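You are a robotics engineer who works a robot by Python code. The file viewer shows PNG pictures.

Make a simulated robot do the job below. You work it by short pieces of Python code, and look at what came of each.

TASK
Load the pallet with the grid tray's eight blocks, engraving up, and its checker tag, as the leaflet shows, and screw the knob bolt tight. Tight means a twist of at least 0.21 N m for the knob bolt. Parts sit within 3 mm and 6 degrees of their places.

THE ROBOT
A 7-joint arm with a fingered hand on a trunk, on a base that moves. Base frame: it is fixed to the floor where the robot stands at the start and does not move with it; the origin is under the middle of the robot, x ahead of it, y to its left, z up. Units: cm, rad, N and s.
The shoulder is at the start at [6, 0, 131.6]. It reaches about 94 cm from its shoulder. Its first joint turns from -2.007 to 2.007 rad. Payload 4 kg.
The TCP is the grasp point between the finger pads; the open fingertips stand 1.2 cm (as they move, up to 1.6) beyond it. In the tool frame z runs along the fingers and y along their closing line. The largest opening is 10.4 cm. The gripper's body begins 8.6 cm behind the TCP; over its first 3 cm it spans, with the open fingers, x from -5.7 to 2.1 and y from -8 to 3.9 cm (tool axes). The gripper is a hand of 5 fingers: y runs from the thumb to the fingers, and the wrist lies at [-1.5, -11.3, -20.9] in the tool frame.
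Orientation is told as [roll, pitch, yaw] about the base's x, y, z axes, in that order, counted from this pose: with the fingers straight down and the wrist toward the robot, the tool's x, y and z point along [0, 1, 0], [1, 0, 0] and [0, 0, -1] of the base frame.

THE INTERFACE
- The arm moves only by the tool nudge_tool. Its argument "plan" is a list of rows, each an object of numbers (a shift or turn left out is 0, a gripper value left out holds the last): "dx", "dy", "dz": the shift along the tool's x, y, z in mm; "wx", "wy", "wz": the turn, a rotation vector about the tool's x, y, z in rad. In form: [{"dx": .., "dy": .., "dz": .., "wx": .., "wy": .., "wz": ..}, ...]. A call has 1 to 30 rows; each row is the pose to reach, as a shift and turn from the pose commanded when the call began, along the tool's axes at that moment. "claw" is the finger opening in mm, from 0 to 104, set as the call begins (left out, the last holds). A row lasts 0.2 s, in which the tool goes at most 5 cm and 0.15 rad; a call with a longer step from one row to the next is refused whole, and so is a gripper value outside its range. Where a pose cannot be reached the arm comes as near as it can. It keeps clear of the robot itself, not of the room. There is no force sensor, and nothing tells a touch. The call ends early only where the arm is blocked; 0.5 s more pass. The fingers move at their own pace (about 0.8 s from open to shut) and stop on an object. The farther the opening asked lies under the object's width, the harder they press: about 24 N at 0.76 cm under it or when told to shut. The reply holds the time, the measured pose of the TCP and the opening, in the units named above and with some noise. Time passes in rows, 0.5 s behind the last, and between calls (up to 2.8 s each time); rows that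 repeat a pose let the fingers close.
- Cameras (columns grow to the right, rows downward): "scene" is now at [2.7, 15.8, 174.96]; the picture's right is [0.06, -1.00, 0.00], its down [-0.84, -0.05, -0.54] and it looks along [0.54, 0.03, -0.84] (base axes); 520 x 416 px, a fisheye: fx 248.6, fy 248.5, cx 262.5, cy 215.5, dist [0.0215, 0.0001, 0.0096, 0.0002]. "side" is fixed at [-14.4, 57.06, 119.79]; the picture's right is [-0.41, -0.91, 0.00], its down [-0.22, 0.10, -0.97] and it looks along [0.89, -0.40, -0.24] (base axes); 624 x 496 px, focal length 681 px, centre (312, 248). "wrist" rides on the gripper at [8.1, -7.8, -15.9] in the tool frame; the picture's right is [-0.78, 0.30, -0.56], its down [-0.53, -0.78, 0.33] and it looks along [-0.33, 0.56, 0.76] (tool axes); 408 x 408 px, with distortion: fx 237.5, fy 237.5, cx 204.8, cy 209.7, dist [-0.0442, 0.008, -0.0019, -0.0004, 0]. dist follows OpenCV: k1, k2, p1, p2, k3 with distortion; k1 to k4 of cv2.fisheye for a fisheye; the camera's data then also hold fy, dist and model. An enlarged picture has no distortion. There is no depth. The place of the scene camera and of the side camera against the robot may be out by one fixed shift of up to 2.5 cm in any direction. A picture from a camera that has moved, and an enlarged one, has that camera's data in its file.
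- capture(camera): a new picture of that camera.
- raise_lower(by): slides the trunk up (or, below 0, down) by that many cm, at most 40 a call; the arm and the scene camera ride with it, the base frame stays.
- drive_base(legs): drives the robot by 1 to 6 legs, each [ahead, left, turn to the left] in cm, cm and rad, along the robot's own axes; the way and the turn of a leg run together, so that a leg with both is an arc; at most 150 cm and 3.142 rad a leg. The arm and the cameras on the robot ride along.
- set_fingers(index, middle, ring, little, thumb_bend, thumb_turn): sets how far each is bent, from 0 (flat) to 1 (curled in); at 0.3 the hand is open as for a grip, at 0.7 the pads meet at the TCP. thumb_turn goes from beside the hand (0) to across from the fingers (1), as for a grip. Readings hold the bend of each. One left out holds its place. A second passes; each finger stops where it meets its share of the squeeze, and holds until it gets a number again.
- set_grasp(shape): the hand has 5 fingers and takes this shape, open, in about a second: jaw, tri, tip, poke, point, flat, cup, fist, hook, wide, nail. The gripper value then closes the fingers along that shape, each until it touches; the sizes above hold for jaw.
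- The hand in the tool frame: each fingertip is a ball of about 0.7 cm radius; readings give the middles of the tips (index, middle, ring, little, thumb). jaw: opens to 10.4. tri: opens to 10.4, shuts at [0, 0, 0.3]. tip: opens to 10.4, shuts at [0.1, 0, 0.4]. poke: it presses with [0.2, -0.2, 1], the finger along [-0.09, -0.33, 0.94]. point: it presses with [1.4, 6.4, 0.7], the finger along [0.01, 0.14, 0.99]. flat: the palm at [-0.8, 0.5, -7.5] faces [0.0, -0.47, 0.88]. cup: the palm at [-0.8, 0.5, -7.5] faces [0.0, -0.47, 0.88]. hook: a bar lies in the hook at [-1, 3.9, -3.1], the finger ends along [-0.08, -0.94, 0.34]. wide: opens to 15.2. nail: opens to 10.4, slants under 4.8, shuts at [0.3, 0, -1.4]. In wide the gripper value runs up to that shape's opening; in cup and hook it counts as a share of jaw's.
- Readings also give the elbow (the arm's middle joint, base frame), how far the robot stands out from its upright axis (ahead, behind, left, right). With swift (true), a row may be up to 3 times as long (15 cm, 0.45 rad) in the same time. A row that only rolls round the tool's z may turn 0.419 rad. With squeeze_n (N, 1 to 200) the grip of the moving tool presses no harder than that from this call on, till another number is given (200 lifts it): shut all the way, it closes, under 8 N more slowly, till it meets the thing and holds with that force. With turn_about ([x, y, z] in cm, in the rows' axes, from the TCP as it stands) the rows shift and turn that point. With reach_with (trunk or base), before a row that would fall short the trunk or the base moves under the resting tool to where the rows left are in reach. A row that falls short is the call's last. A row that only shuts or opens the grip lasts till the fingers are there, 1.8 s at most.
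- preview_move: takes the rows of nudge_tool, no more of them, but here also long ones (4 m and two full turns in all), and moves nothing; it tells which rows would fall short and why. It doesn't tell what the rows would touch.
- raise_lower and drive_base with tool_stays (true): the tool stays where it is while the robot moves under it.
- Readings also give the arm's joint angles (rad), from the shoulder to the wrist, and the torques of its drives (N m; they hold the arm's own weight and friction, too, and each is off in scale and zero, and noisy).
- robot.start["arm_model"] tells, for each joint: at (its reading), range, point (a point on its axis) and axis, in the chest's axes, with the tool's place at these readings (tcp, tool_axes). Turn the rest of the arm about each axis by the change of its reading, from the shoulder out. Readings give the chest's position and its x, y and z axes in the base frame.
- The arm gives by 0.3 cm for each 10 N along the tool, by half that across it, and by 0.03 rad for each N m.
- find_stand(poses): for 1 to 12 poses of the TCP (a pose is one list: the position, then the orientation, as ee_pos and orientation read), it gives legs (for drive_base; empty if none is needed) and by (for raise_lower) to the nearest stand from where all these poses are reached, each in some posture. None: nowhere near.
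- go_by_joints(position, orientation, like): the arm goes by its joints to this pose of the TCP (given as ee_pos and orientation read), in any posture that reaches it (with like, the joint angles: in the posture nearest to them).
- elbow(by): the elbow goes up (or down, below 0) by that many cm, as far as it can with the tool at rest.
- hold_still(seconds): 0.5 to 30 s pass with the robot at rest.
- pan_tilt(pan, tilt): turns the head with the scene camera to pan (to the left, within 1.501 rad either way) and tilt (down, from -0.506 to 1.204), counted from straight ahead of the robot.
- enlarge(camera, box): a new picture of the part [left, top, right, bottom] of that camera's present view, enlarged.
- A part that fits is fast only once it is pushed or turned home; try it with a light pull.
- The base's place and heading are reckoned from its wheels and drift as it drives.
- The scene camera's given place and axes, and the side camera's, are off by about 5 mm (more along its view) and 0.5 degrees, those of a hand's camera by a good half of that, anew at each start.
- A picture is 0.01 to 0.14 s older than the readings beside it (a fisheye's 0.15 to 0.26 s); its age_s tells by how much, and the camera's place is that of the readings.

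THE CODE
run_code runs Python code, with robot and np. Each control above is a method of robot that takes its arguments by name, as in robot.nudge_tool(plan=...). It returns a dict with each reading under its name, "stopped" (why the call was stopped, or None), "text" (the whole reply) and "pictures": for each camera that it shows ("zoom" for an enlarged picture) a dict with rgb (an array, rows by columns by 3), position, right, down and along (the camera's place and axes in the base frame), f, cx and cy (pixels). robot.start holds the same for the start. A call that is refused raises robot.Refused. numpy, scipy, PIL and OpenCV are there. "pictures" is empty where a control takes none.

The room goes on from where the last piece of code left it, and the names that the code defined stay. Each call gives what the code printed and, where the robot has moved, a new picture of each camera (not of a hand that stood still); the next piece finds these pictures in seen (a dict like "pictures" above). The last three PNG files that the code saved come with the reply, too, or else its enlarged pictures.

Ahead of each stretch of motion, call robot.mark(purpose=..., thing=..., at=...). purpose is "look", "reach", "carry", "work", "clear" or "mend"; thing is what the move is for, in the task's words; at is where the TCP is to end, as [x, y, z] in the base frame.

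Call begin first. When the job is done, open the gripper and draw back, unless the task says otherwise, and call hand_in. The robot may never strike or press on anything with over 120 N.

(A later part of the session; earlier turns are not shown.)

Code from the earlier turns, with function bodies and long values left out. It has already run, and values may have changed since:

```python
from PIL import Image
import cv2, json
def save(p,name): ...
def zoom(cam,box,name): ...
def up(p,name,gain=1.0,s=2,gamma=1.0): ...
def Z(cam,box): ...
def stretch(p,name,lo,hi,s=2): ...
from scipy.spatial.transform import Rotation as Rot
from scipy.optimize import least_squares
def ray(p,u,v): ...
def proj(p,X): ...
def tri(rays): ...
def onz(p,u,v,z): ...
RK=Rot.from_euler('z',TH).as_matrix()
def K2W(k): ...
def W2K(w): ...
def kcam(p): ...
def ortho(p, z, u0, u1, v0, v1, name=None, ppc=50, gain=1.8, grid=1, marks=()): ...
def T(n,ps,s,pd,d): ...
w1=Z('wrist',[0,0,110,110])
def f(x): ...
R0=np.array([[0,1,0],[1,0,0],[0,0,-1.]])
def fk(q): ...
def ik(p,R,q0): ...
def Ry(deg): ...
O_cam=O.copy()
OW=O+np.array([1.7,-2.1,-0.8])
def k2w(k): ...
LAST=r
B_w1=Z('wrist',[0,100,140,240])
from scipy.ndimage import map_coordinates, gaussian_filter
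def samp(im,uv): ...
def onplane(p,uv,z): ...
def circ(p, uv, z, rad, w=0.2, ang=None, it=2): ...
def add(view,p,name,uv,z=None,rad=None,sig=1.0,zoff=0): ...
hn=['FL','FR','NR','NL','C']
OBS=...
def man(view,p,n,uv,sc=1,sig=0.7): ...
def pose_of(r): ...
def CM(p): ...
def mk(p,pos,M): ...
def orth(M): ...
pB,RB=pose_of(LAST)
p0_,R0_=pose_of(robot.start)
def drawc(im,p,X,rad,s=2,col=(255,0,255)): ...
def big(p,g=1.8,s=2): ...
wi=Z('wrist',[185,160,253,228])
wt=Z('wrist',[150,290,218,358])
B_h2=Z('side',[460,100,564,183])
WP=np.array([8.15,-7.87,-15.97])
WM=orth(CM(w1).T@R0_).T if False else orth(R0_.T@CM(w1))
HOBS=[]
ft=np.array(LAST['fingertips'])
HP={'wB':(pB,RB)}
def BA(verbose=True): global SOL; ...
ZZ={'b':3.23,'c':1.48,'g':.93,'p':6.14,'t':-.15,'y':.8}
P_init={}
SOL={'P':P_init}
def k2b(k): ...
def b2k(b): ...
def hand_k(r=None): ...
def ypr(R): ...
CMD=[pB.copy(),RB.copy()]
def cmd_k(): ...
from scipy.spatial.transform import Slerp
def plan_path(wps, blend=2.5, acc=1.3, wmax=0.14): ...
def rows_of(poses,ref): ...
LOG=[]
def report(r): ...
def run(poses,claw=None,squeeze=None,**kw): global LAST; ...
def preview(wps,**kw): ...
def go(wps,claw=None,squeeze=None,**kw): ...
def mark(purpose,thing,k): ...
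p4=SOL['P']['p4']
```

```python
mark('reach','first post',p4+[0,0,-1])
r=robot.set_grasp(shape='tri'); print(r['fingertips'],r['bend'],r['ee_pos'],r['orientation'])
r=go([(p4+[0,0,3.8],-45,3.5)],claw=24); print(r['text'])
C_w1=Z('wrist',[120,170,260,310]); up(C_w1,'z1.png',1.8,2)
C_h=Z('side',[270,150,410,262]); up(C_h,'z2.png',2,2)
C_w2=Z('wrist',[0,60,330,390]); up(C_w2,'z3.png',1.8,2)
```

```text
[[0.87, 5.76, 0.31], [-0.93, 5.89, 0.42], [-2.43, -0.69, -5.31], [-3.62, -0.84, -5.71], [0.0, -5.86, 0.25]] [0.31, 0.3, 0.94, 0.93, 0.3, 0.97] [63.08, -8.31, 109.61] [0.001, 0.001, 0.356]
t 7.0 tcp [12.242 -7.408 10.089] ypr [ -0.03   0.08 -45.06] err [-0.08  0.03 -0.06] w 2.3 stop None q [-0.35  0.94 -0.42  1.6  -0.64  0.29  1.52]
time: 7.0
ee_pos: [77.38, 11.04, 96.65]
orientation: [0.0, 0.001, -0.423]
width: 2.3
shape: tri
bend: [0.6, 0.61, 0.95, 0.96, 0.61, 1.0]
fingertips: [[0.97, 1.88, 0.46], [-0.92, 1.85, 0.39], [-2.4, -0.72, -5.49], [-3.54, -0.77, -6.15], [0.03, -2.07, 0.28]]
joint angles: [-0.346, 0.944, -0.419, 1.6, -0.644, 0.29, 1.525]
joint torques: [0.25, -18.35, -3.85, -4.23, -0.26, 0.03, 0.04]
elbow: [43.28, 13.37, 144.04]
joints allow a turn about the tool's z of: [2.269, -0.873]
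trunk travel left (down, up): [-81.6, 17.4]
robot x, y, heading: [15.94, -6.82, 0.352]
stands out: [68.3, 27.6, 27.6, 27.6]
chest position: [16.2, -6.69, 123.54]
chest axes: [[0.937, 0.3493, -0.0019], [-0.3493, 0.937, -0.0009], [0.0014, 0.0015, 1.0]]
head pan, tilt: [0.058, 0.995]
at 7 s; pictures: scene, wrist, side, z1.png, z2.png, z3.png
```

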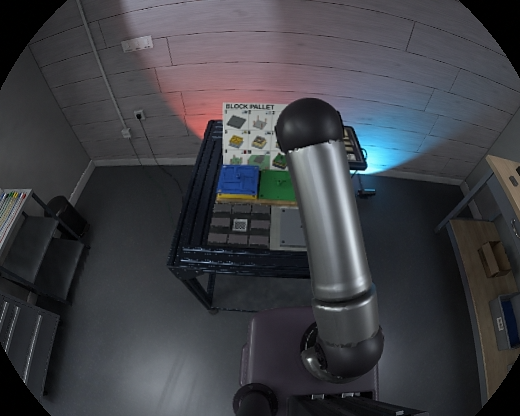

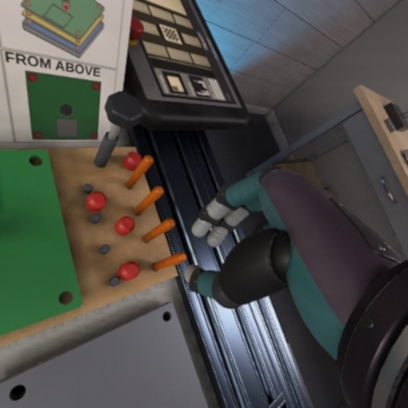

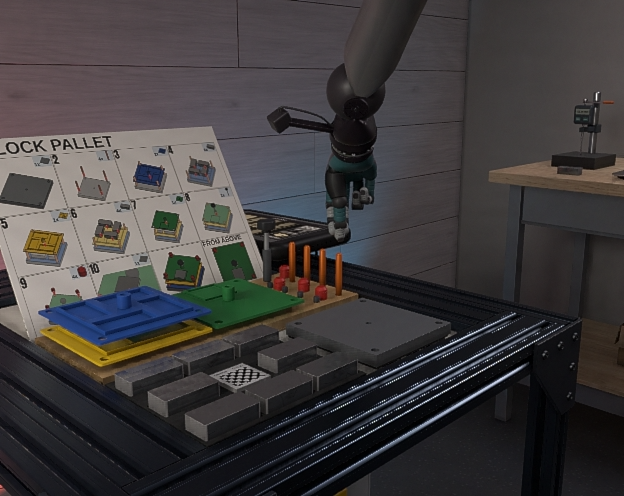

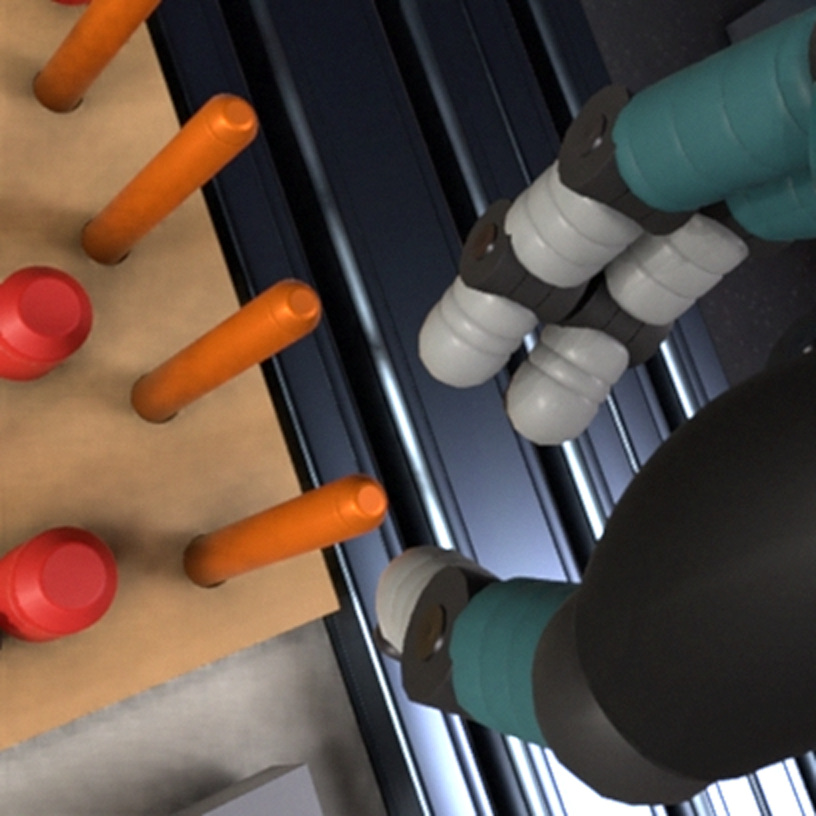

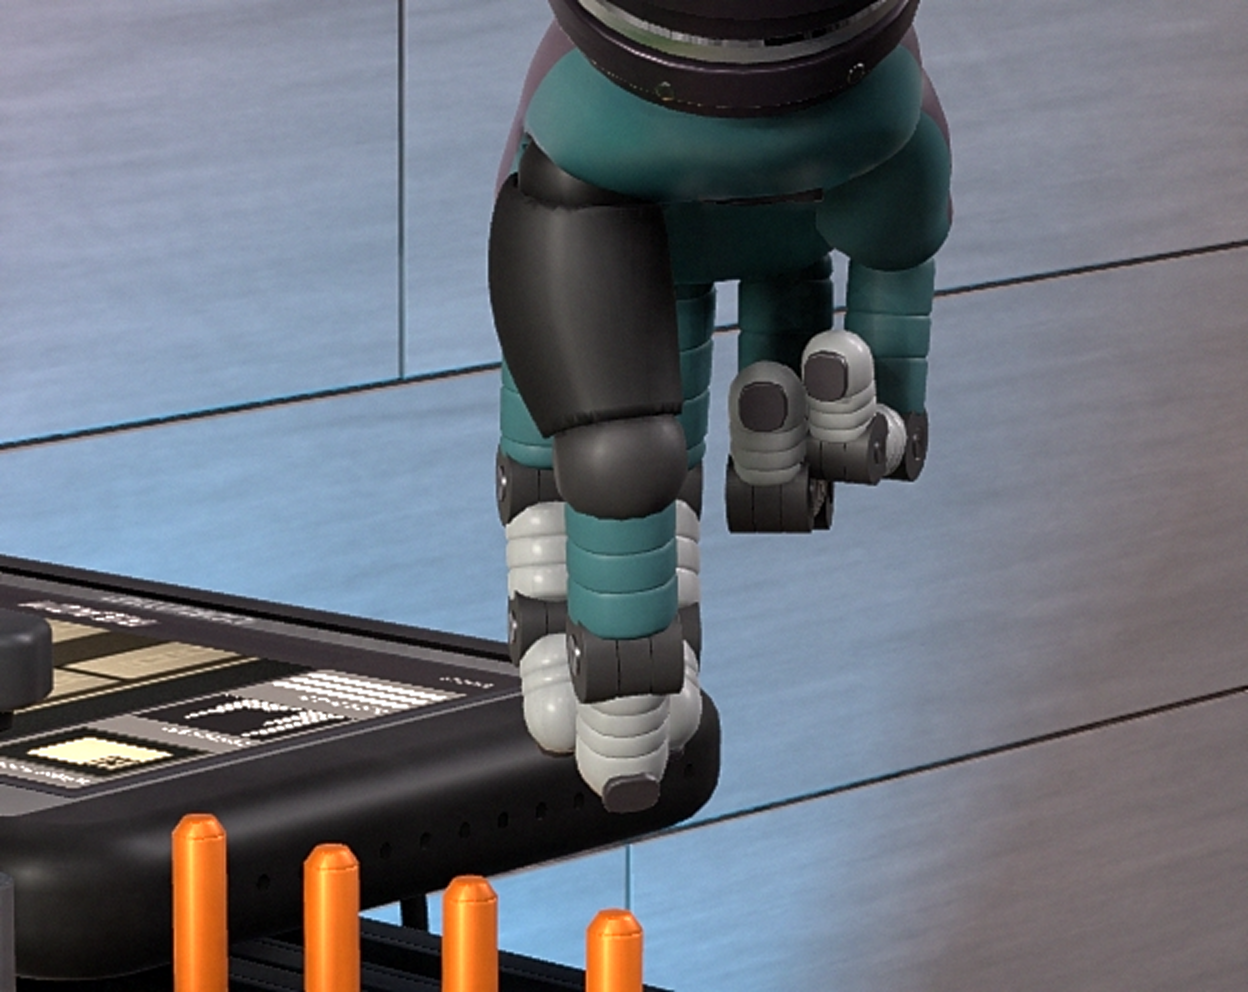

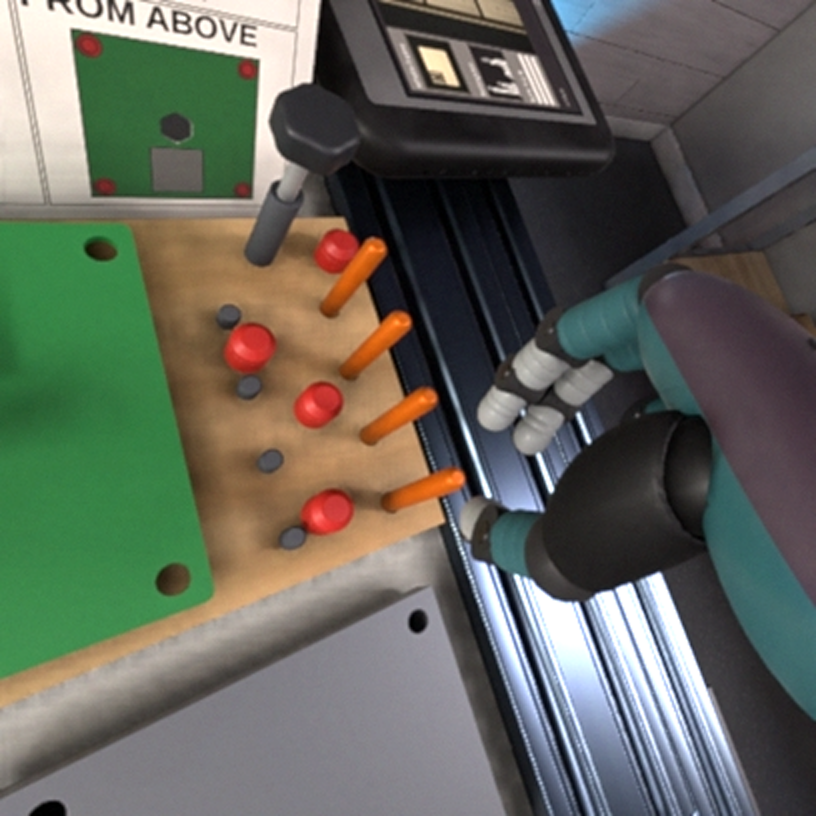

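```python
pC,RC=pose_of(LAST); print(RC.T@(C_w1['position']-pC),(RC.T@CM(C_w1)).T, seen['wrist']['position'],LAST['pictures']['wrist']['position'],C_w1['position'])
WP=np.array([8.14,-7.84,-15.94])
def hand_from_pic(p):
    R=orth(CM(p))@WM.T; return p['position']-R@WP,R
HP['wB']=hand_from_pic(B_w1); HP['wC']=hand_from_pic(C_w1); print(HP['wC'][0],pC)
def wcam(p):
    a,R=hand_from_pic(p); a=b2k(a);R=SOL['Rk'].T@R
    return mk(p,a+R@SOL['wp'],R@SOL['wm'])
def dcam(p): return mk(p,*SOL['C']['side'])
def box_at(cam,uv,n):
    W,Hh={'side':(624,496),'wrist':(408,408),'scene':(520,416)}[cam]
    m=n*Hh/W if cam=='side' else n
    x=int(np.clip(round(uv[0]-n/2),0,W-n));y=int(np.clip(round(uv[1]-m/2),0,Hh-round(m)))
    return [x,y,x+n,y+int(round(m))]
def wuv(X):
    c=wcam(robot.capture(camera='wrist')['pictures']['wrist']); Y=(np.asarray(X)-c['position'])@CM(c)
    K=np.array([[237.5,0,204.8],[0,237.5,209.7],[0,0,1]])
    return cv2.projectPoints(Y.reshape(-1,3),np.zeros(3),np.zeros(3),K,np.array([-0.0442,0.008,-0.0019,-0.0004,0]))[0].reshape(-1,2).squeeze()
def zw(X,n=68): return Z('wrist',box_at('wrist',wuv(X),n))
SIDE0=robot.start['pictures']['side']
def zs(X,n=104): return Z('side',box_at('side',proj(dcam(SIDE0),X),n))
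def auto(view,n,rad,N=68):
    X=SOL['P'][n]; p=zw(X,N); c=wcam(p); u0=proj(c,X); u,r_,e=circ(c,u0,X[2],rad,w=0.3,it=3)
    print(view,n,(u-u0).round(1),round(r_,3),round(e,3)); 
    if e<0.025 and abs(r_-rad)<0.07: OBS.append((view,p,n,u,1.0))
for n,rad in [('FR',.5),('FL',.5),('gNR',.56),('gFR',.56)]: auto('wC',n,rad)
for n,uv in [('p2',(236,117)),('p3',(303,303)),('p4',(371,500)),('c4',(78,570)),('c3',(49,307))]: man('wC',C_w1,n,uv,2,1.0)
man('wC',C_w2,'p1',(377,247),2,.7);man('wC',C_w2,'c1',(343,244),2,.7);man('wC',C_w2,'c2',(255,342),2,.7)
ft=np.array(LAST['fingertips'])
for t,uv in [(0,(463,344)),(1,(549,402))]: HOBS.append(('wC',C_w1,'wC',ft[t],np.array(uv)/2,2))
for t,uv in [(0,(560,715)),(1,(661,713)),(4,(619,759))]: HOBS.append(('side',C_h,'wC',ft[t],np.array(uv)/2,2))
BA()
print(hand_k()[0],SOL['H']['wC'][0],cmd_k()[0])
```

```text
Traceback (most recent call last):
  File "code21", line 2, in <module>
    pC,RC=pose_of(LAST); print(RC.T@(C_w1['position']-pC),(RC.T@CM(C_w1)).T, seen['wrist']['position'],LAST['pictures']['wrist']['position'],C_w1['position'])
                                                                                                       ~~~~~~~~~~~~~~~~^^^^^^^^^
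KeyError: 'wrist'
at 7 s; pictures: none, as the robot has not moved
```

```python
pC,RC=pose_of(LAST); print(RC.T@(C_w1['position']-pC),(RC.T@CM(C_w1)).T, seen['wrist']['position'],C_w1['position'])
WP=np.array([8.14,-7.84,-15.94])
def hand_from_pic(p):
    R=orth(CM(p))@WM.T; return p['position']-R@WP,R
HP['wB']=hand_from_pic(B_w1); HP['wC']=hand_from_pic(C_w1); print(HP['wC'][0],pC)
def wcam(p):
    a,R=hand_from_pic(p); a=b2k(a);R=SOL['Rk'].T@R
    return mk(p,a+R@SOL['wp'],R@SOL['wm'])
def dcam(p): return mk(p,*SOL['C']['side'])
def box_at(cam,uv,n):
    W,Hh={'side':(624,496),'wrist':(408,408),'scene':(520,416)}[cam]
    m=n*Hh/W if cam=='side' else n
    x=int(np.clip(round(uv[0]-n/2),0,W-n));y=int(np.clip(round(uv[1]-m/2),0,Hh-round(m)))
    return [x,y,x+n,y+int(round(m))]
def wuv(X):
    c=wcam(robot.capture(camera='wrist')['pictures']['wrist']); Y=(np.asarray(X)-c['position'])@CM(c)
    K=np.array([[237.5,0,204.8],[0,237.5,209.7],[0,0,1]])
    return cv2.projectPoints(Y.reshape(-1,3),np.zeros(3),np.zeros(3),K,np.array([-0.0442,0.008,-0.0019,-0.0004,0]))[0].reshape(-1,2).squeeze()
def zw(X,n=68): return Z('wrist',box_at('wrist',wuv(X),n))
SIDE0=robot.start['pictures']['side']
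def zs(X,n=104): return Z('side',box_at('side',proj(dcam(SIDE0),X),n))
def auto(view,n,rad,N=68):
    X=SOL['P'][n]; p=zw(X,N); c=wcam(p); u0=proj(c,X); u,r_,e=circ(c,u0,X[2],rad,w=0.3,it=3)
    print(view,n,(u-u0).round(1),round(r_,3),round(e,3),p['position']); 
    if e<0.025 and abs(r_-rad)<0.07: OBS.append((view,p,n,u,1.0))
for n,rad in [('FR',.5),('FL',.5),('gNR',.56),('gFR',.56)]: auto('wC',n,rad)
for n,uv in [('p2',(236,117)),('p3',(303,303)),('p4',(371,500)),('c4',(78,570)),('c3',(49,307))]: man('wC',C_w1,n,uv,2,1.0)
man('wC',C_w2,'p1',(377,247),2,.7);man('wC',C_w2,'c1',(343,244),2,.7);man('wC',C_w2,'c2',(255,342),2,.7)
ft=np.array(LAST['fingertips'])
for t,uv in [(0,(463,344)),(1,(549,402))]: HOBS.append(('wC',C_w1,'wC',ft[t],np.array(uv)/2,2))
for t,uv in [(0,(560,715)),(1,(661,713)),(4,(619,759))]: HOBS.append(('side',C_h,'wC',ft[t],np.array(uv)/2,2))
BA()
print(hand_k()[0],SOL['H']['wC'][0],cmd_k()[0])
```

```text
[  8.055  -8.018 -15.832] [[-0.774  0.297 -0.559]
 [-0.537 -0.776  0.332]
 [-0.335  0.557  0.76 ]] [ 73.39  21.67 112.49] [ 73.39  21.67 112.49]
[77.202 10.997 96.573] [77.38 11.04 96.65]
wC FR [6.7 0.9] 0.529 0.003 [ 73.39  21.67 112.49]
wC FL [7.9 2.9] 0.527 0.001 [ 73.39  21.67 112.49]
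wC gNR [4.8 2.5] 0.568 0.004 [ 73.39  21.67 112.49]
wC gFR [5.9 9. ] 0.488 0.016 [ 73.39  21.67 112.49]
cost 47.6306070709407 274 h 6.791269910830184 0.019691020777212593 Ok [63.255 13.57  86.619] [0.077 0.086 0.07 ] rot [-0.    -0.001 -0.004] [0.002 0.002 0.003] mount [ 0.29  -0.244 -0.262  0.001  0.     0.005]
bB [19.207 25.631  5.781]
bFL [26.076 32.446  3.468]
bFR [26.123 18.879  3.427]
bNL [12.563 32.464  3.409]
bNR [12.517 18.865  3.46 ]
c1 [25.524 -8.342  1.657]
c2 [20.932 -2.813  1.679]
c3 [17.717 -5.081  1.646]
c4 [12.905 -4.091  1.634]
gB [19.406  8.734  2.962]
gFL [26.329 15.328  1.058]
gFR [26.047  1.771  0.994]
gNL [12.785 15.667  1.01 ]
gNR [12.442  2.102  1.013]
p1 [22.804 -7.434  6.347]
p2 [19.279 -7.393  6.379]
p3 [15.842 -7.457  6.361]
p4 [12.366 -7.468  6.356]
tFR [ 2.065 20.477 -0.204]
tNL [-3.003 25.473 -0.14 ]
tNR [-2.826 20.471 -0.226]
yNL [12.531 32.44   0.929]
yNR [12.502 18.861  0.93 ]
big sA tNR [ 0.305 -4.609]
big wB c4 [2.743 1.5  ]
big wB c3 [2.067 1.661]
big wC c4 [-2.296  3.178]
big wB wB [0.152 2.133]
big side wB [ 2.076 -1.199]
wB [ 0.014 -0.025 -0.005 -0.     0.    -0.   ]
wC [-0.014  0.025  0.005  0.    -0.    -0.   ]
[12.331 -7.349 10.024] [12.146 -7.299  9.951] [12.415 -7.379 10.088]
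at 7 s; pictures: 056_zoom.png, 058_zoom.png, 060_zoom.png
```

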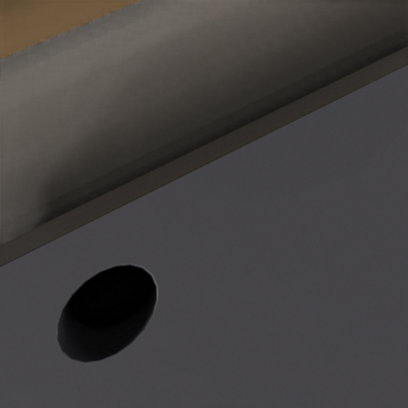

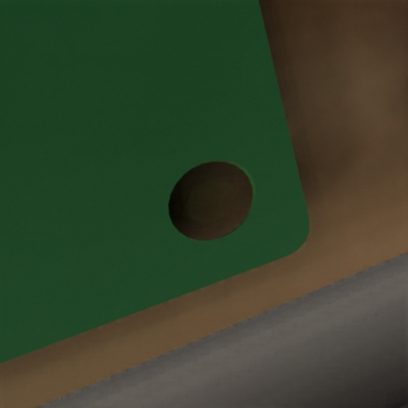

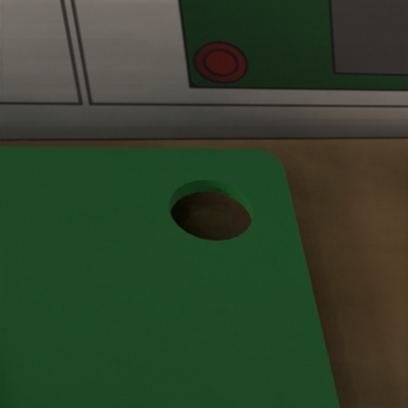

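```python
def setcmd(pk): CMD[0]=k2b(pk)
setcmd(0.7*SOL['H']['wC'][0]+0.3*hand_k()[0])
YW=-45
def at(obj,tool,yaw): return np.asarray(obj,float)-Ry(yaw)@np.asarray(tool,float)
p4=SOL['P']['p4'].copy()
g=at(p4,[0,0.2,-0.9],YW); print(g)
go([(g+[0,0,2],YW,1.5),(g,YW,1.2)],blend=0.8)
def hold(n=1,claw=None,squeeze=None): return run([(CMD[0].copy(),CMD[1].copy())]*n,claw,squeeze)
def look(X=None,nw=110,ns=104,name='z1.png',draw=None,gw=1.7,gs=2.0):
    if X is None: X=hand_k()[0]
    a=zw(X,nw); b=zs(X,ns)
    A=big(a,gw);Bq=cv2.resize(big(b,gs),(1026,816),interpolation=cv2.INTER_AREA)
    ca,cb=wcam(a),dcam(b)
    if draw:
        draw(A,ca,2); draw(Bq,cb,816/496)
    Image.fromarray(np.hstack([A,Bq])).save(name); return ca,cb
ca,cb=look()
```

```text
[12.225 -7.327  5.456]
t 9.1 tcp [12.114 -7.352  5.424] ypr [ -0.     0.09 -44.76] err [-0.11 -0.03 -0.03] w 2.3 stop None q [-0.38  1.06 -0.47  1.57 -0.62  0.21  1.58]
at 9 s; pictures: scene, wrist, side, z1.png
```

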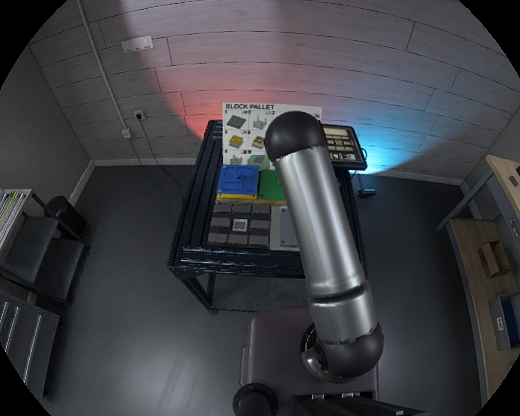

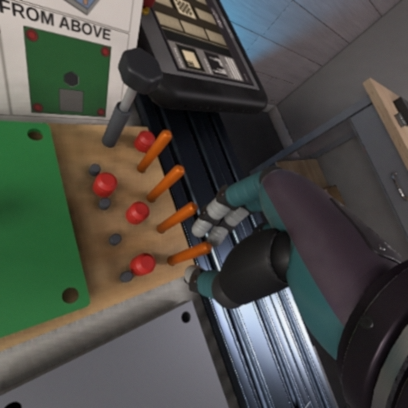

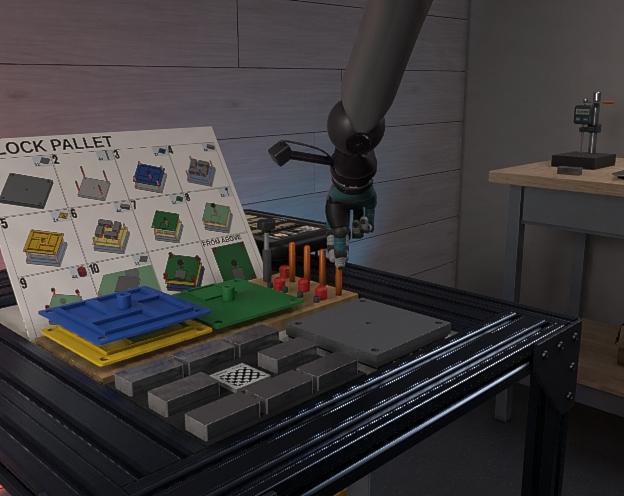

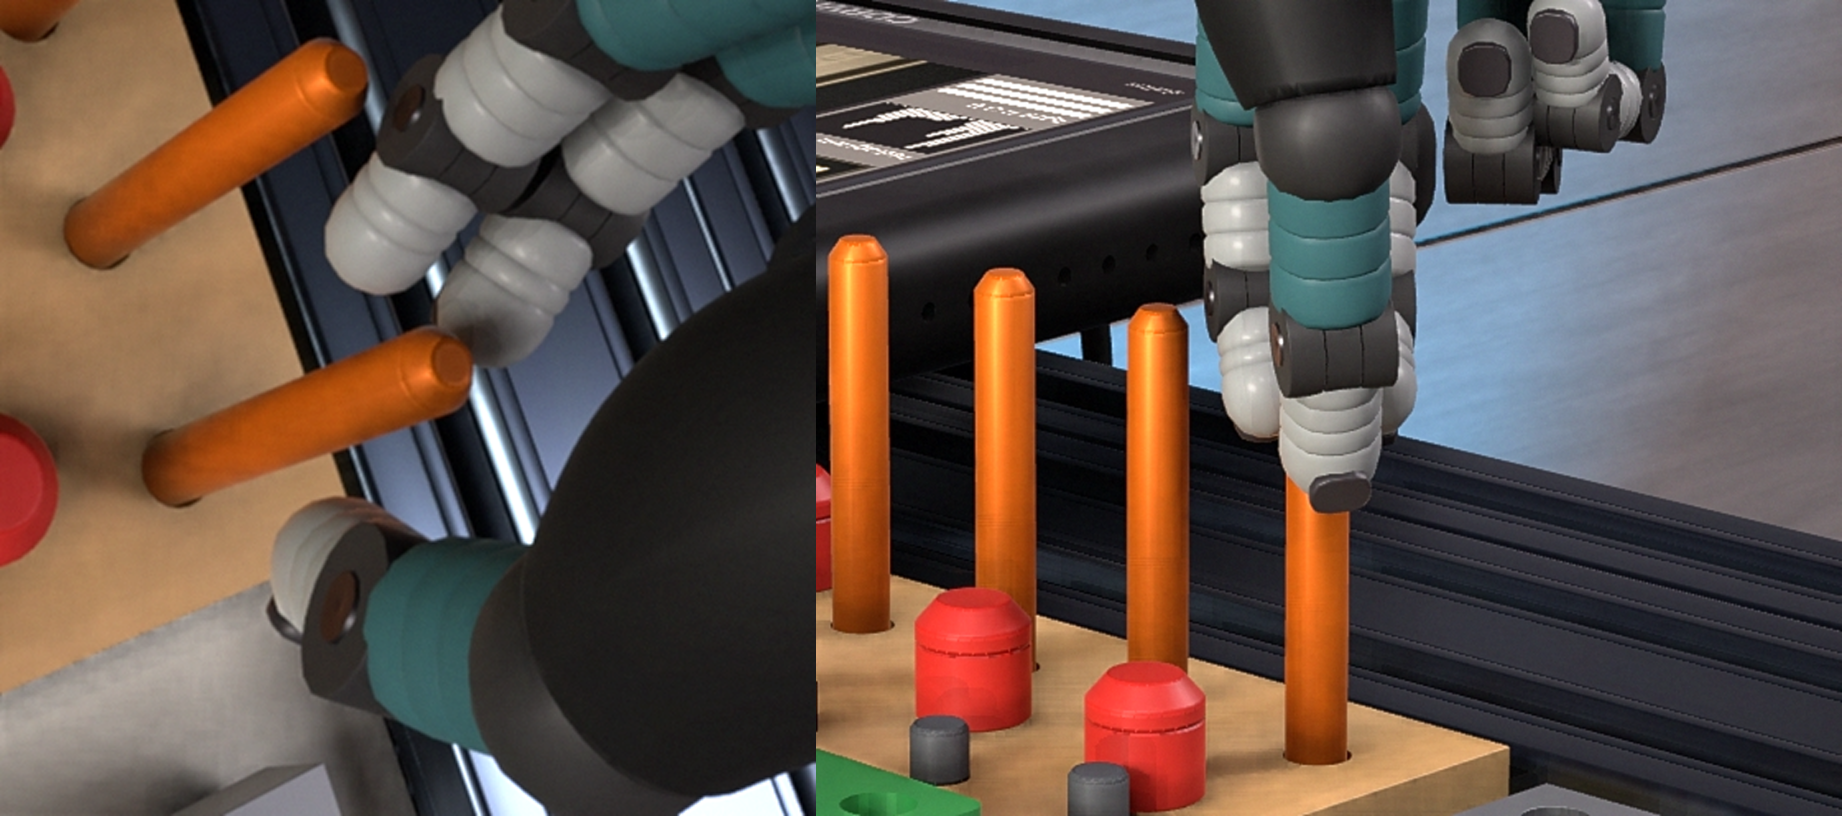

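```python
r=hold(1,claw=0,squeeze=15); print(r['fingertips'],r['bend'])
ca,cb=look(name='z1.png')
```

```text
t 11.0 tcp [12.112 -7.33   5.414] ypr [  0.11  -0.03 -44.76] err [-0.11 -0.   -0.04] w 0.24 stop None q [-0.38  1.06 -0.47  1.57 -0.62  0.21  1.59]
[[0.95, 0.77, 0.45], [-0.85, 0.4, 0.22], [-2.48, -0.87, -6.18], [-3.65, -0.76, -6.75], [-0.04, -0.68, 0.17]] [0.7, 0.72, 1.0, 1.0, 0.68, 1.0]
at 11 s; pictures: scene, wrist, side, z1.png
```

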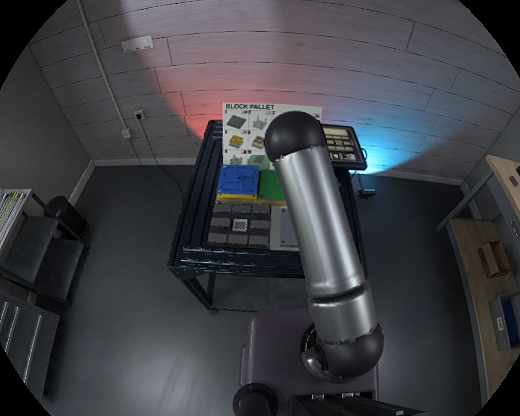

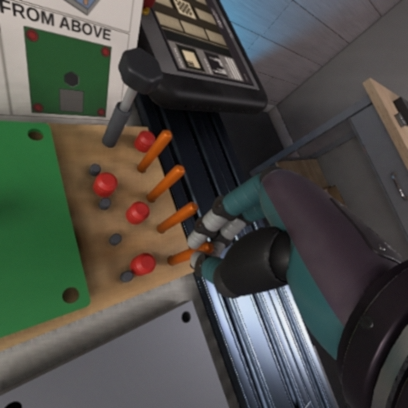

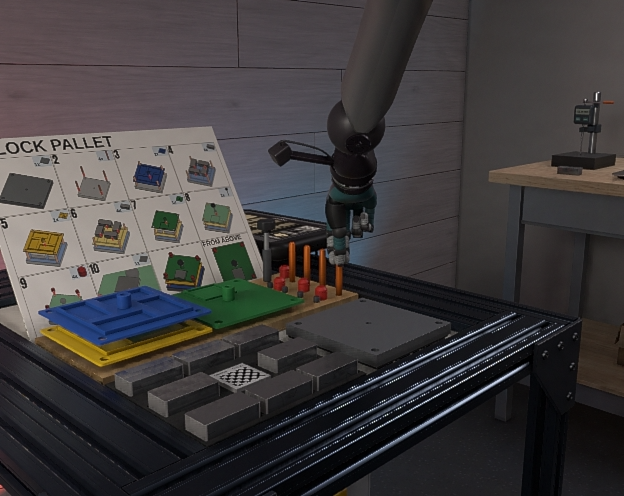

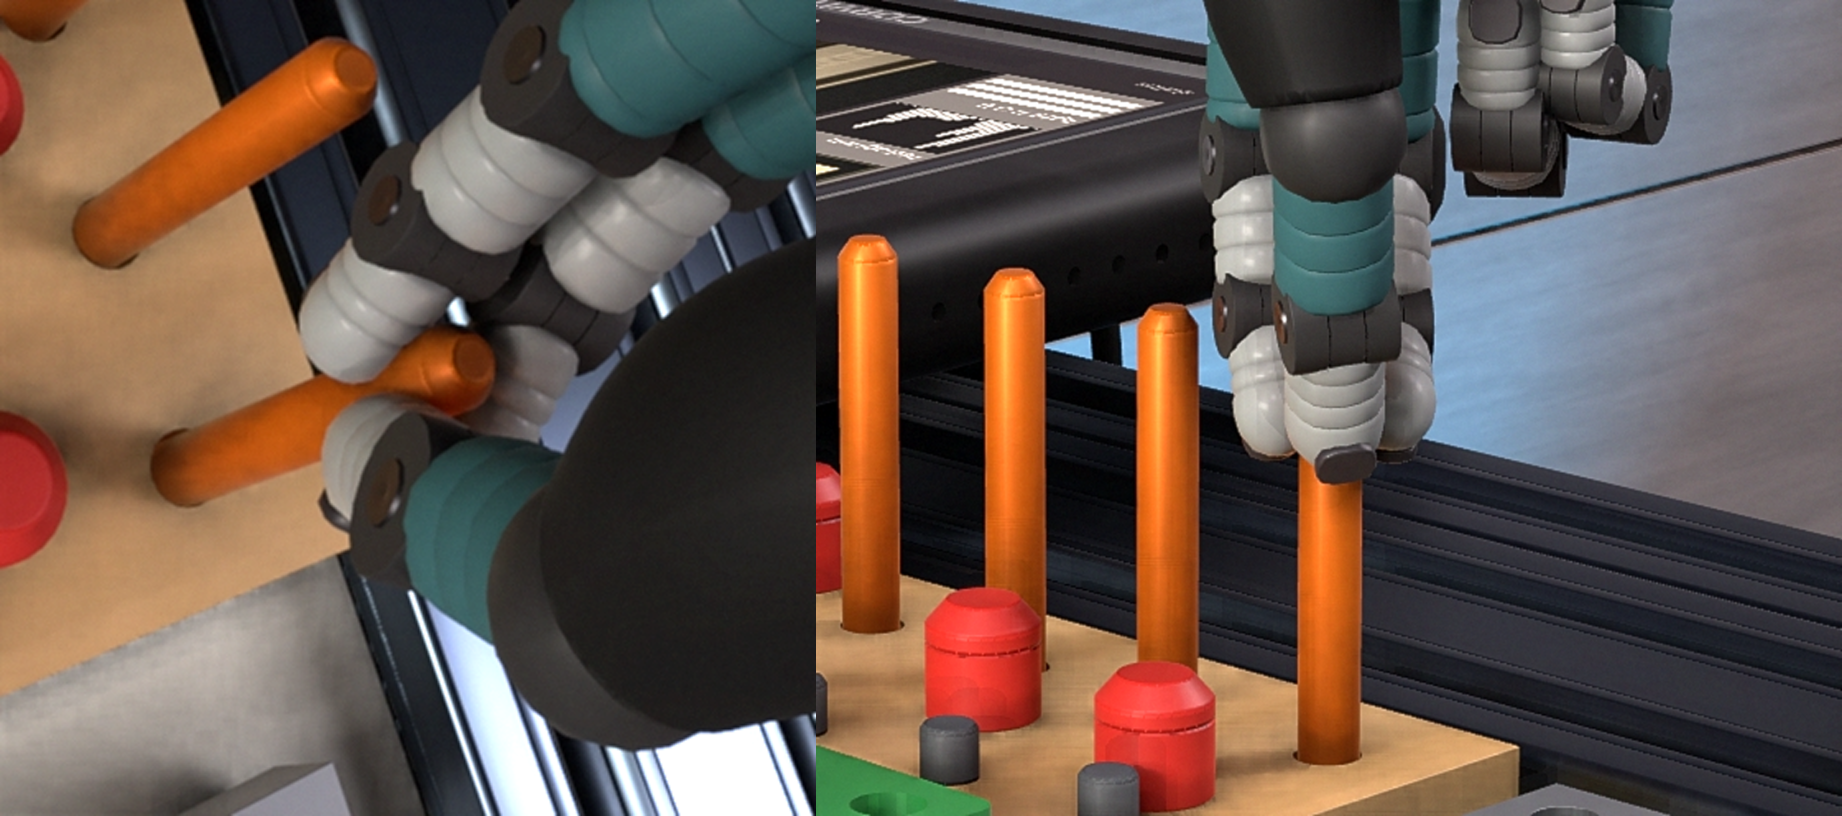

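```python
h=SOL['h']; hole=SOL['P']['NR']
g0=cmd_k()[0]; t=at(hole+[0,0,g0[2]+0.9+2.4],[0.05,0.3,-0.9],YW)
mark('carry','first post',t-[0,0,2.2])
r=go([(g0+[0,0,3.6],YW,1.2),(t+[0,0,1.2],YW,3.0),(t,YW,1.2)],blend=1.2); print(r['fingertips'])
ca,cb=look(hole+[0,0,3],nw=100,ns=104)
```

```text
t 14.2 tcp [-7.056 -6.62   8.082] ypr [ -0.     0.09 -44.76] err [-0.02 -0.01  0.23] w 0.12 stop None q [-0.88  1.01 -0.86  2.24 -0.51 -0.21  1.72]
[[0.95, 0.77, 0.45], [-0.85, 0.4, 0.22], [-2.61, -0.4, -6.48], [-3.69, -0.62, -6.98], [-0.04, -0.68, 0.17]]
at 14 s; pictures: scene, wrist, side, z1.png
```

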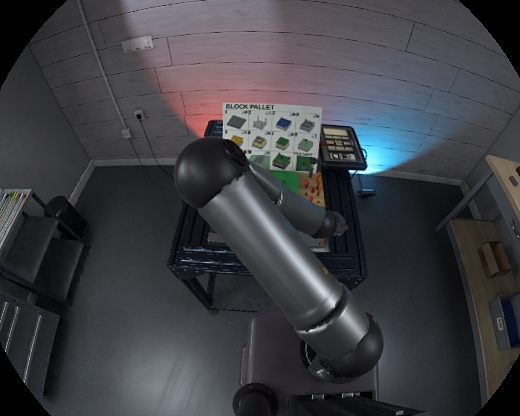

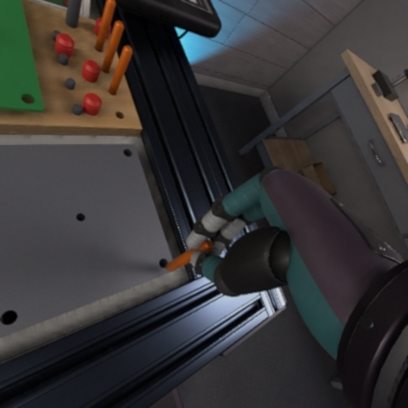

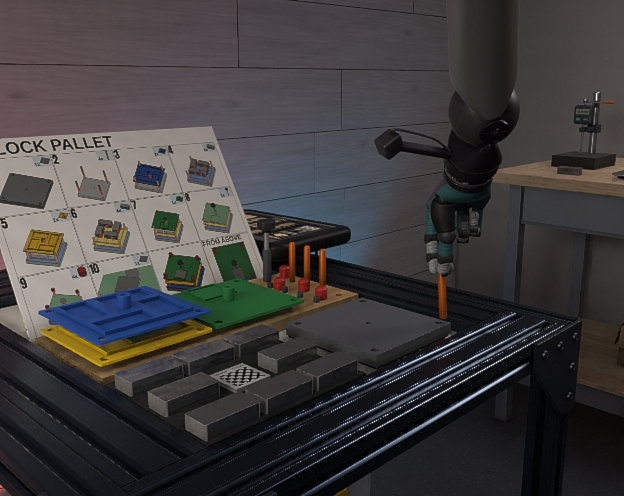

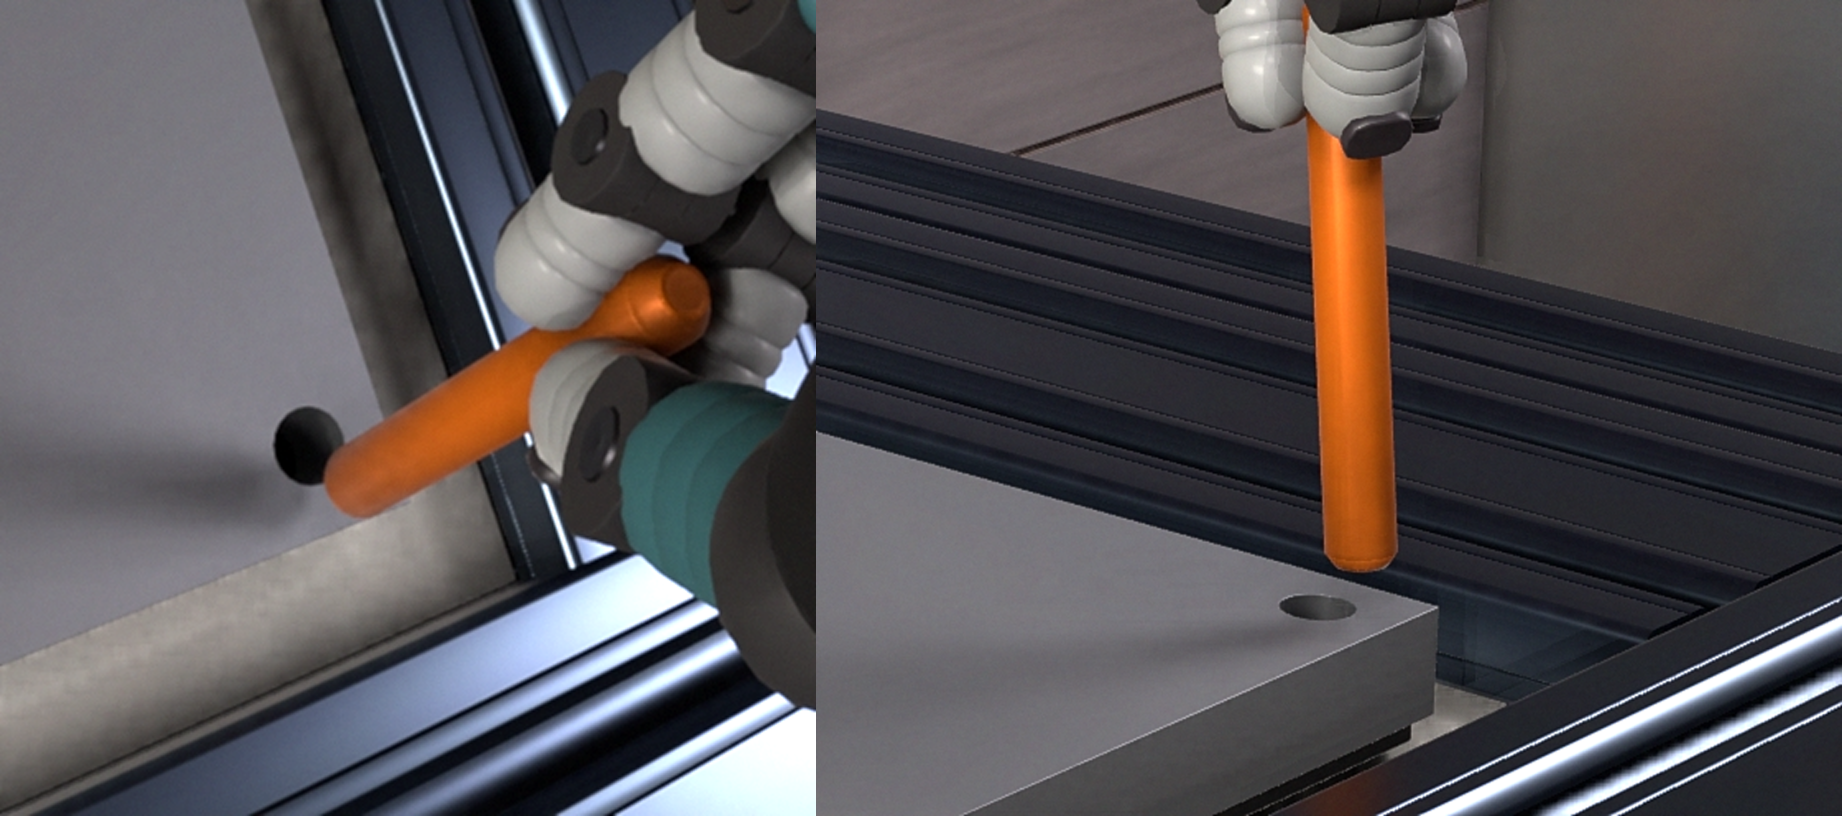

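```python
VN=[0]
def wfix(feats,keep=True,N=68,verbose=True):
    # feats: (name, radius[, angles]); returns a function giving the corrected wrist camera
    VN[0]+=1; view='w%02d'%VN[0]; got=[]
    for ft_ in feats:
        n,rad=ft_[:2]; X=SOL['P'][n] if isinstance(n,str) else np.asarray(n,float)
        uv=wuv(X)
        if min(uv)<6 or max(uv)>402: continue
        p=zw(X,N); c=wcam(p); u0=proj(c,X)
        u,r_,e=circ(c,u0,X[2],rad,w=0.35,it=3)
        ok=e<0.02 and abs(r_-rad)<0.05
        if verbose: print(view,n,(u-u0).round(1),round(r_,3),round(e,3),ok)
        if ok: got.append((p,n,X,u))
    p=got[0][0]; hp=hand_from_pic(p); a0=b2k(hp[0]);Rh=SOL['Rk'].T@hp[1]
    def pose(x):
        a=a0+x[:3];R=Rot.from_rotvec(x[3:]).as_matrix()@Rh; return a,R
    def cam(p,x):
        a,R=pose(x); return mk(p,a+R@SOL['wp'],R@SOL['wm'])
    s=least_squares(lambda x:np.r_[np.concatenate([(proj(cam(p,x),X)-u)/1.0 for p,n,X,u in got]),x[:3]/0.12,x[3:]/0.003],np.zeros(6))
    print('hand',pose(s.x)[0],ypr(pose(s.x)[1]).round(2),'vs cmd',(pose(s.x)[0]-cmd_k()[0]).round(2),'dx',s.x.round(3),'res',abs(s.fun[:-6]).max().round(1))
    if keep:
        HP[view]=hp
        for p,n,X,u in got:
            if isinstance(n,str): OBS.append((view,p,n,u,1.0))
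    return (lambda p:cam(p,s.x)),pose(s.x)
def orange(im):
    im=im.astype(float); return (im[...,0]-im[...,2])/(im.sum(-1)+20)
def centre_line(c,A,B,rad,score=orange,thr=0.2,n=25,wid=2.2):
    a,b=proj(c,A),proj(c,B); d=(b-a)/np.linalg.norm(b-a); nn=np.array([-d[1],d[0]])
    sc=gaussian_filter(score(c['rgb']),0.8); pts=[];ws=[]
    for t in np.linspace(0,1,n):
        X=A+(B-A)*t; m=proj(c,X); rp=rad*c['f']/((X-c['position'])@c['along'])
        s=np.arange(-wid*rp-rp,wid*rp+rp,0.25); q=m+np.outer(s,nn)
        v=map_coordinates(sc,[q[:,1]-.5,q[:,0]-.5],order=1,mode='nearest')>thr
        e=np.flatnonzero(np.diff(np.r_[0,v,0])).reshape(-1,2)
        if not len(e): continue
        k=np.argmin(abs(s[np.minimum(e.mean(1).astype(int),len(s)-1)])+3*abs((e[:,1]-e[:,0])*.25-2*rp)); w=(e[k,1]-e[k,0])*.25
        if abs(w/(2*rp)-1)<0.2: pts.append(m+nn*(s[e[k,0]]+w/2-.125));ws.append(w/rp*rad)
    pts=np.array(pts);ws=np.array(ws);ok=abs(ws-np.median(ws))<0.04;pts=pts[ok]
    rs=np.array([ray(c,*q)[1] for q in pts]); N=np.linalg.svd(rs)[2][-1]
    return N,len(pts),np.median(ws)
def axis2(c1,N1,c2,N2):
    d=np.cross(N1,N2);d/=np.linalg.norm(d);d*=np.sign(d[2])
    X=np.linalg.solve(np.array([N1,N2,[0,0,1]]),[N1@c1['position'],N2@c2['position'],0]);return X,d
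fix,hp=wfix([('C',.41),('FR',.525),('NL',.525),('NR',.525),('gNR',.565)])
def post_axis(fix,hp):
    a,R=hp; tip=a+R@[0,0,6.5]
    cw=fix(zw(a+R@[0,0,4],80)); cs=dcam(zs(a+R@[0,0,4],104))
    N1,n1,w1_=centre_line(cw,a+R@[0,0.2,3.2],a+R@[0,0.2,6.0],0.49,thr=0.15)
    N2,n2,w2_=centre_line(cs,a+R@[0,0.2,1.8],a+R@[0,0.2,6.0],0.49)
    X,d=axis2(cw,N1,cs,N2)
    ts=np.arange(-1,6,0.005); q=proj(cs,X+np.outer(ts,d)); v=map_coordinates(gaussian_filter(orange(cs['rgb']),.8),[q[:,1]-.5,q[:,0]-.5],order=1)>0.2
    tb=ts[np.flatnonzero(~v)[np.flatnonzero(~v)<len(ts)-200].max()]+0.36*0.37
    Bt=X+tb*d
    print('n',n1,n2,'dia',round(w1_,3),round(w2_,3),'bottom',Bt,'tilt deg',np.degrees(d[:2]).round(2),'in tool',R.T@(Bt-a),R.T@d)
    return Bt,d
Bt,d=post_axis(fix,hp)
```

```text
w01 C [1.1 5.4] 0.413 0.001 True
w01 FR [-1.   5.7] 0.516 0.005 True
w01 NL [4.3 3.9] 0.523 0.001 True
w01 NR [-0.   2.7] 0.522 0.005 True
w01 gNR [ 1.6 17.5] 0.431 0.022 False
hand [-7.108 -6.633  7.974] [ -0.08  -0.05 -44.73] vs cmd [-0.07 -0.02  0.12] dx [ 0.036  0.026  0.098  0.    -0.002 -0.001] res 0.3
n 23 25 dia 1.02 1.037 bottom [-7.464 -6.801  0.814] tilt deg [ 5.87 -0.42] in tool [-0.36  -0.141  7.161] [ 0.065  0.079 -0.995]
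at 14 s; pictures: 090_zoom.png, 092_zoom.png, 093_zoom.png
```

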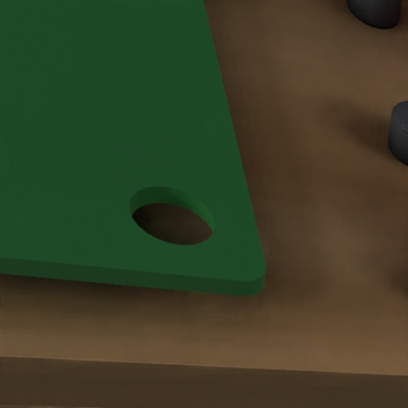

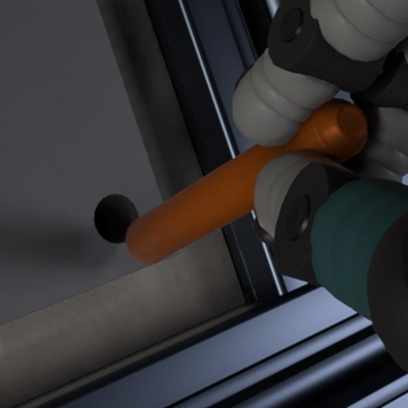

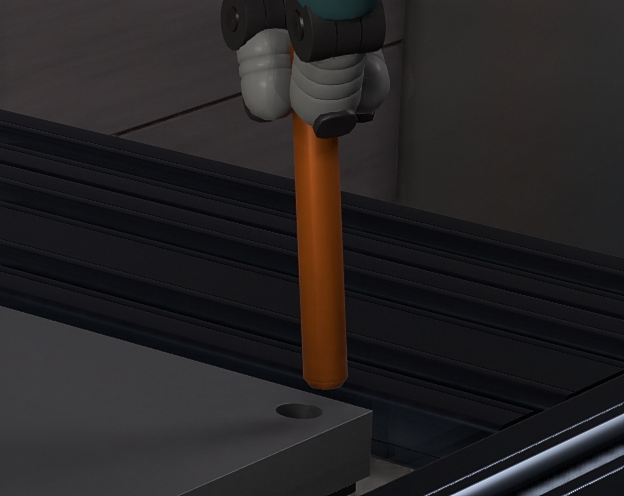

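```python
def sync(hp,rot=True):
    CMD[0]=k2b(hp[0])
    if rot: CMD[1]=SOL['Rk']@hp[1]
def rot_to(d,e=np.array([0,0,1.])):
    ax=np.cross(d,e); s=np.linalg.norm(ax)
    return np.eye(3) if s<1e-9 else Rot.from_rotvec(ax/s*np.arctan2(s,d@e)).as_matrix()
def aim(hp,Bt,d,target):
    Q=rot_to(d); return np.asarray(target)-Q@(Bt-hp[0]),Q@hp[1]
sync(hp)
p,R=aim(hp,Bt,d,hole+[0,0,0.3]); print(p,ypr(R))
r=go([(p,R,0.6)])
fix,hp=wfix([('C',.41),('FR',.525),('NL',.525)])
Bt,d=post_axis(fix,hp); print('off',Bt-hole)
ca,cb=look(hole+[0,0,3],nw=100,ns=104)
```

```text
[-7.17  -6.571  7.458] [  3.766  -4.517 -44.888]
t 15.0 tcp [-7.104 -6.602  7.422] ypr [  3.49  -4.44 -45.27] err [ 0.07 -0.03 -0.04] w 0.11 stop None q [-0.99  1.15 -0.92  2.29 -0.35 -0.35  1.75]
w02 C [ 3.4 -7. ] 0.413 0.001 True
w02 FR [ 0.6 -3.5] 0.518 0.005 True
w02 NL [  8.7 -15.5] 0.523 0.001 True
hand [-7.194 -6.584  7.398] [  3.6   -4.57 -45.21] vs cmd [-0.02 -0.01 -0.06] dx [-0.149  0.097  0.099  0.    -0.    -0.   ] res 0.4
n 20 25 dia 1.024 1.041 bottom [-6.855 -6.823  0.228] tilt deg [0.28 0.19] in tool [-0.379 -0.165  7.17 ] [ 0.068  0.081 -0.994]
off [-0.064 -0.032  0.228]
at 15 s; pictures: scene, wrist, side, z1.png
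```

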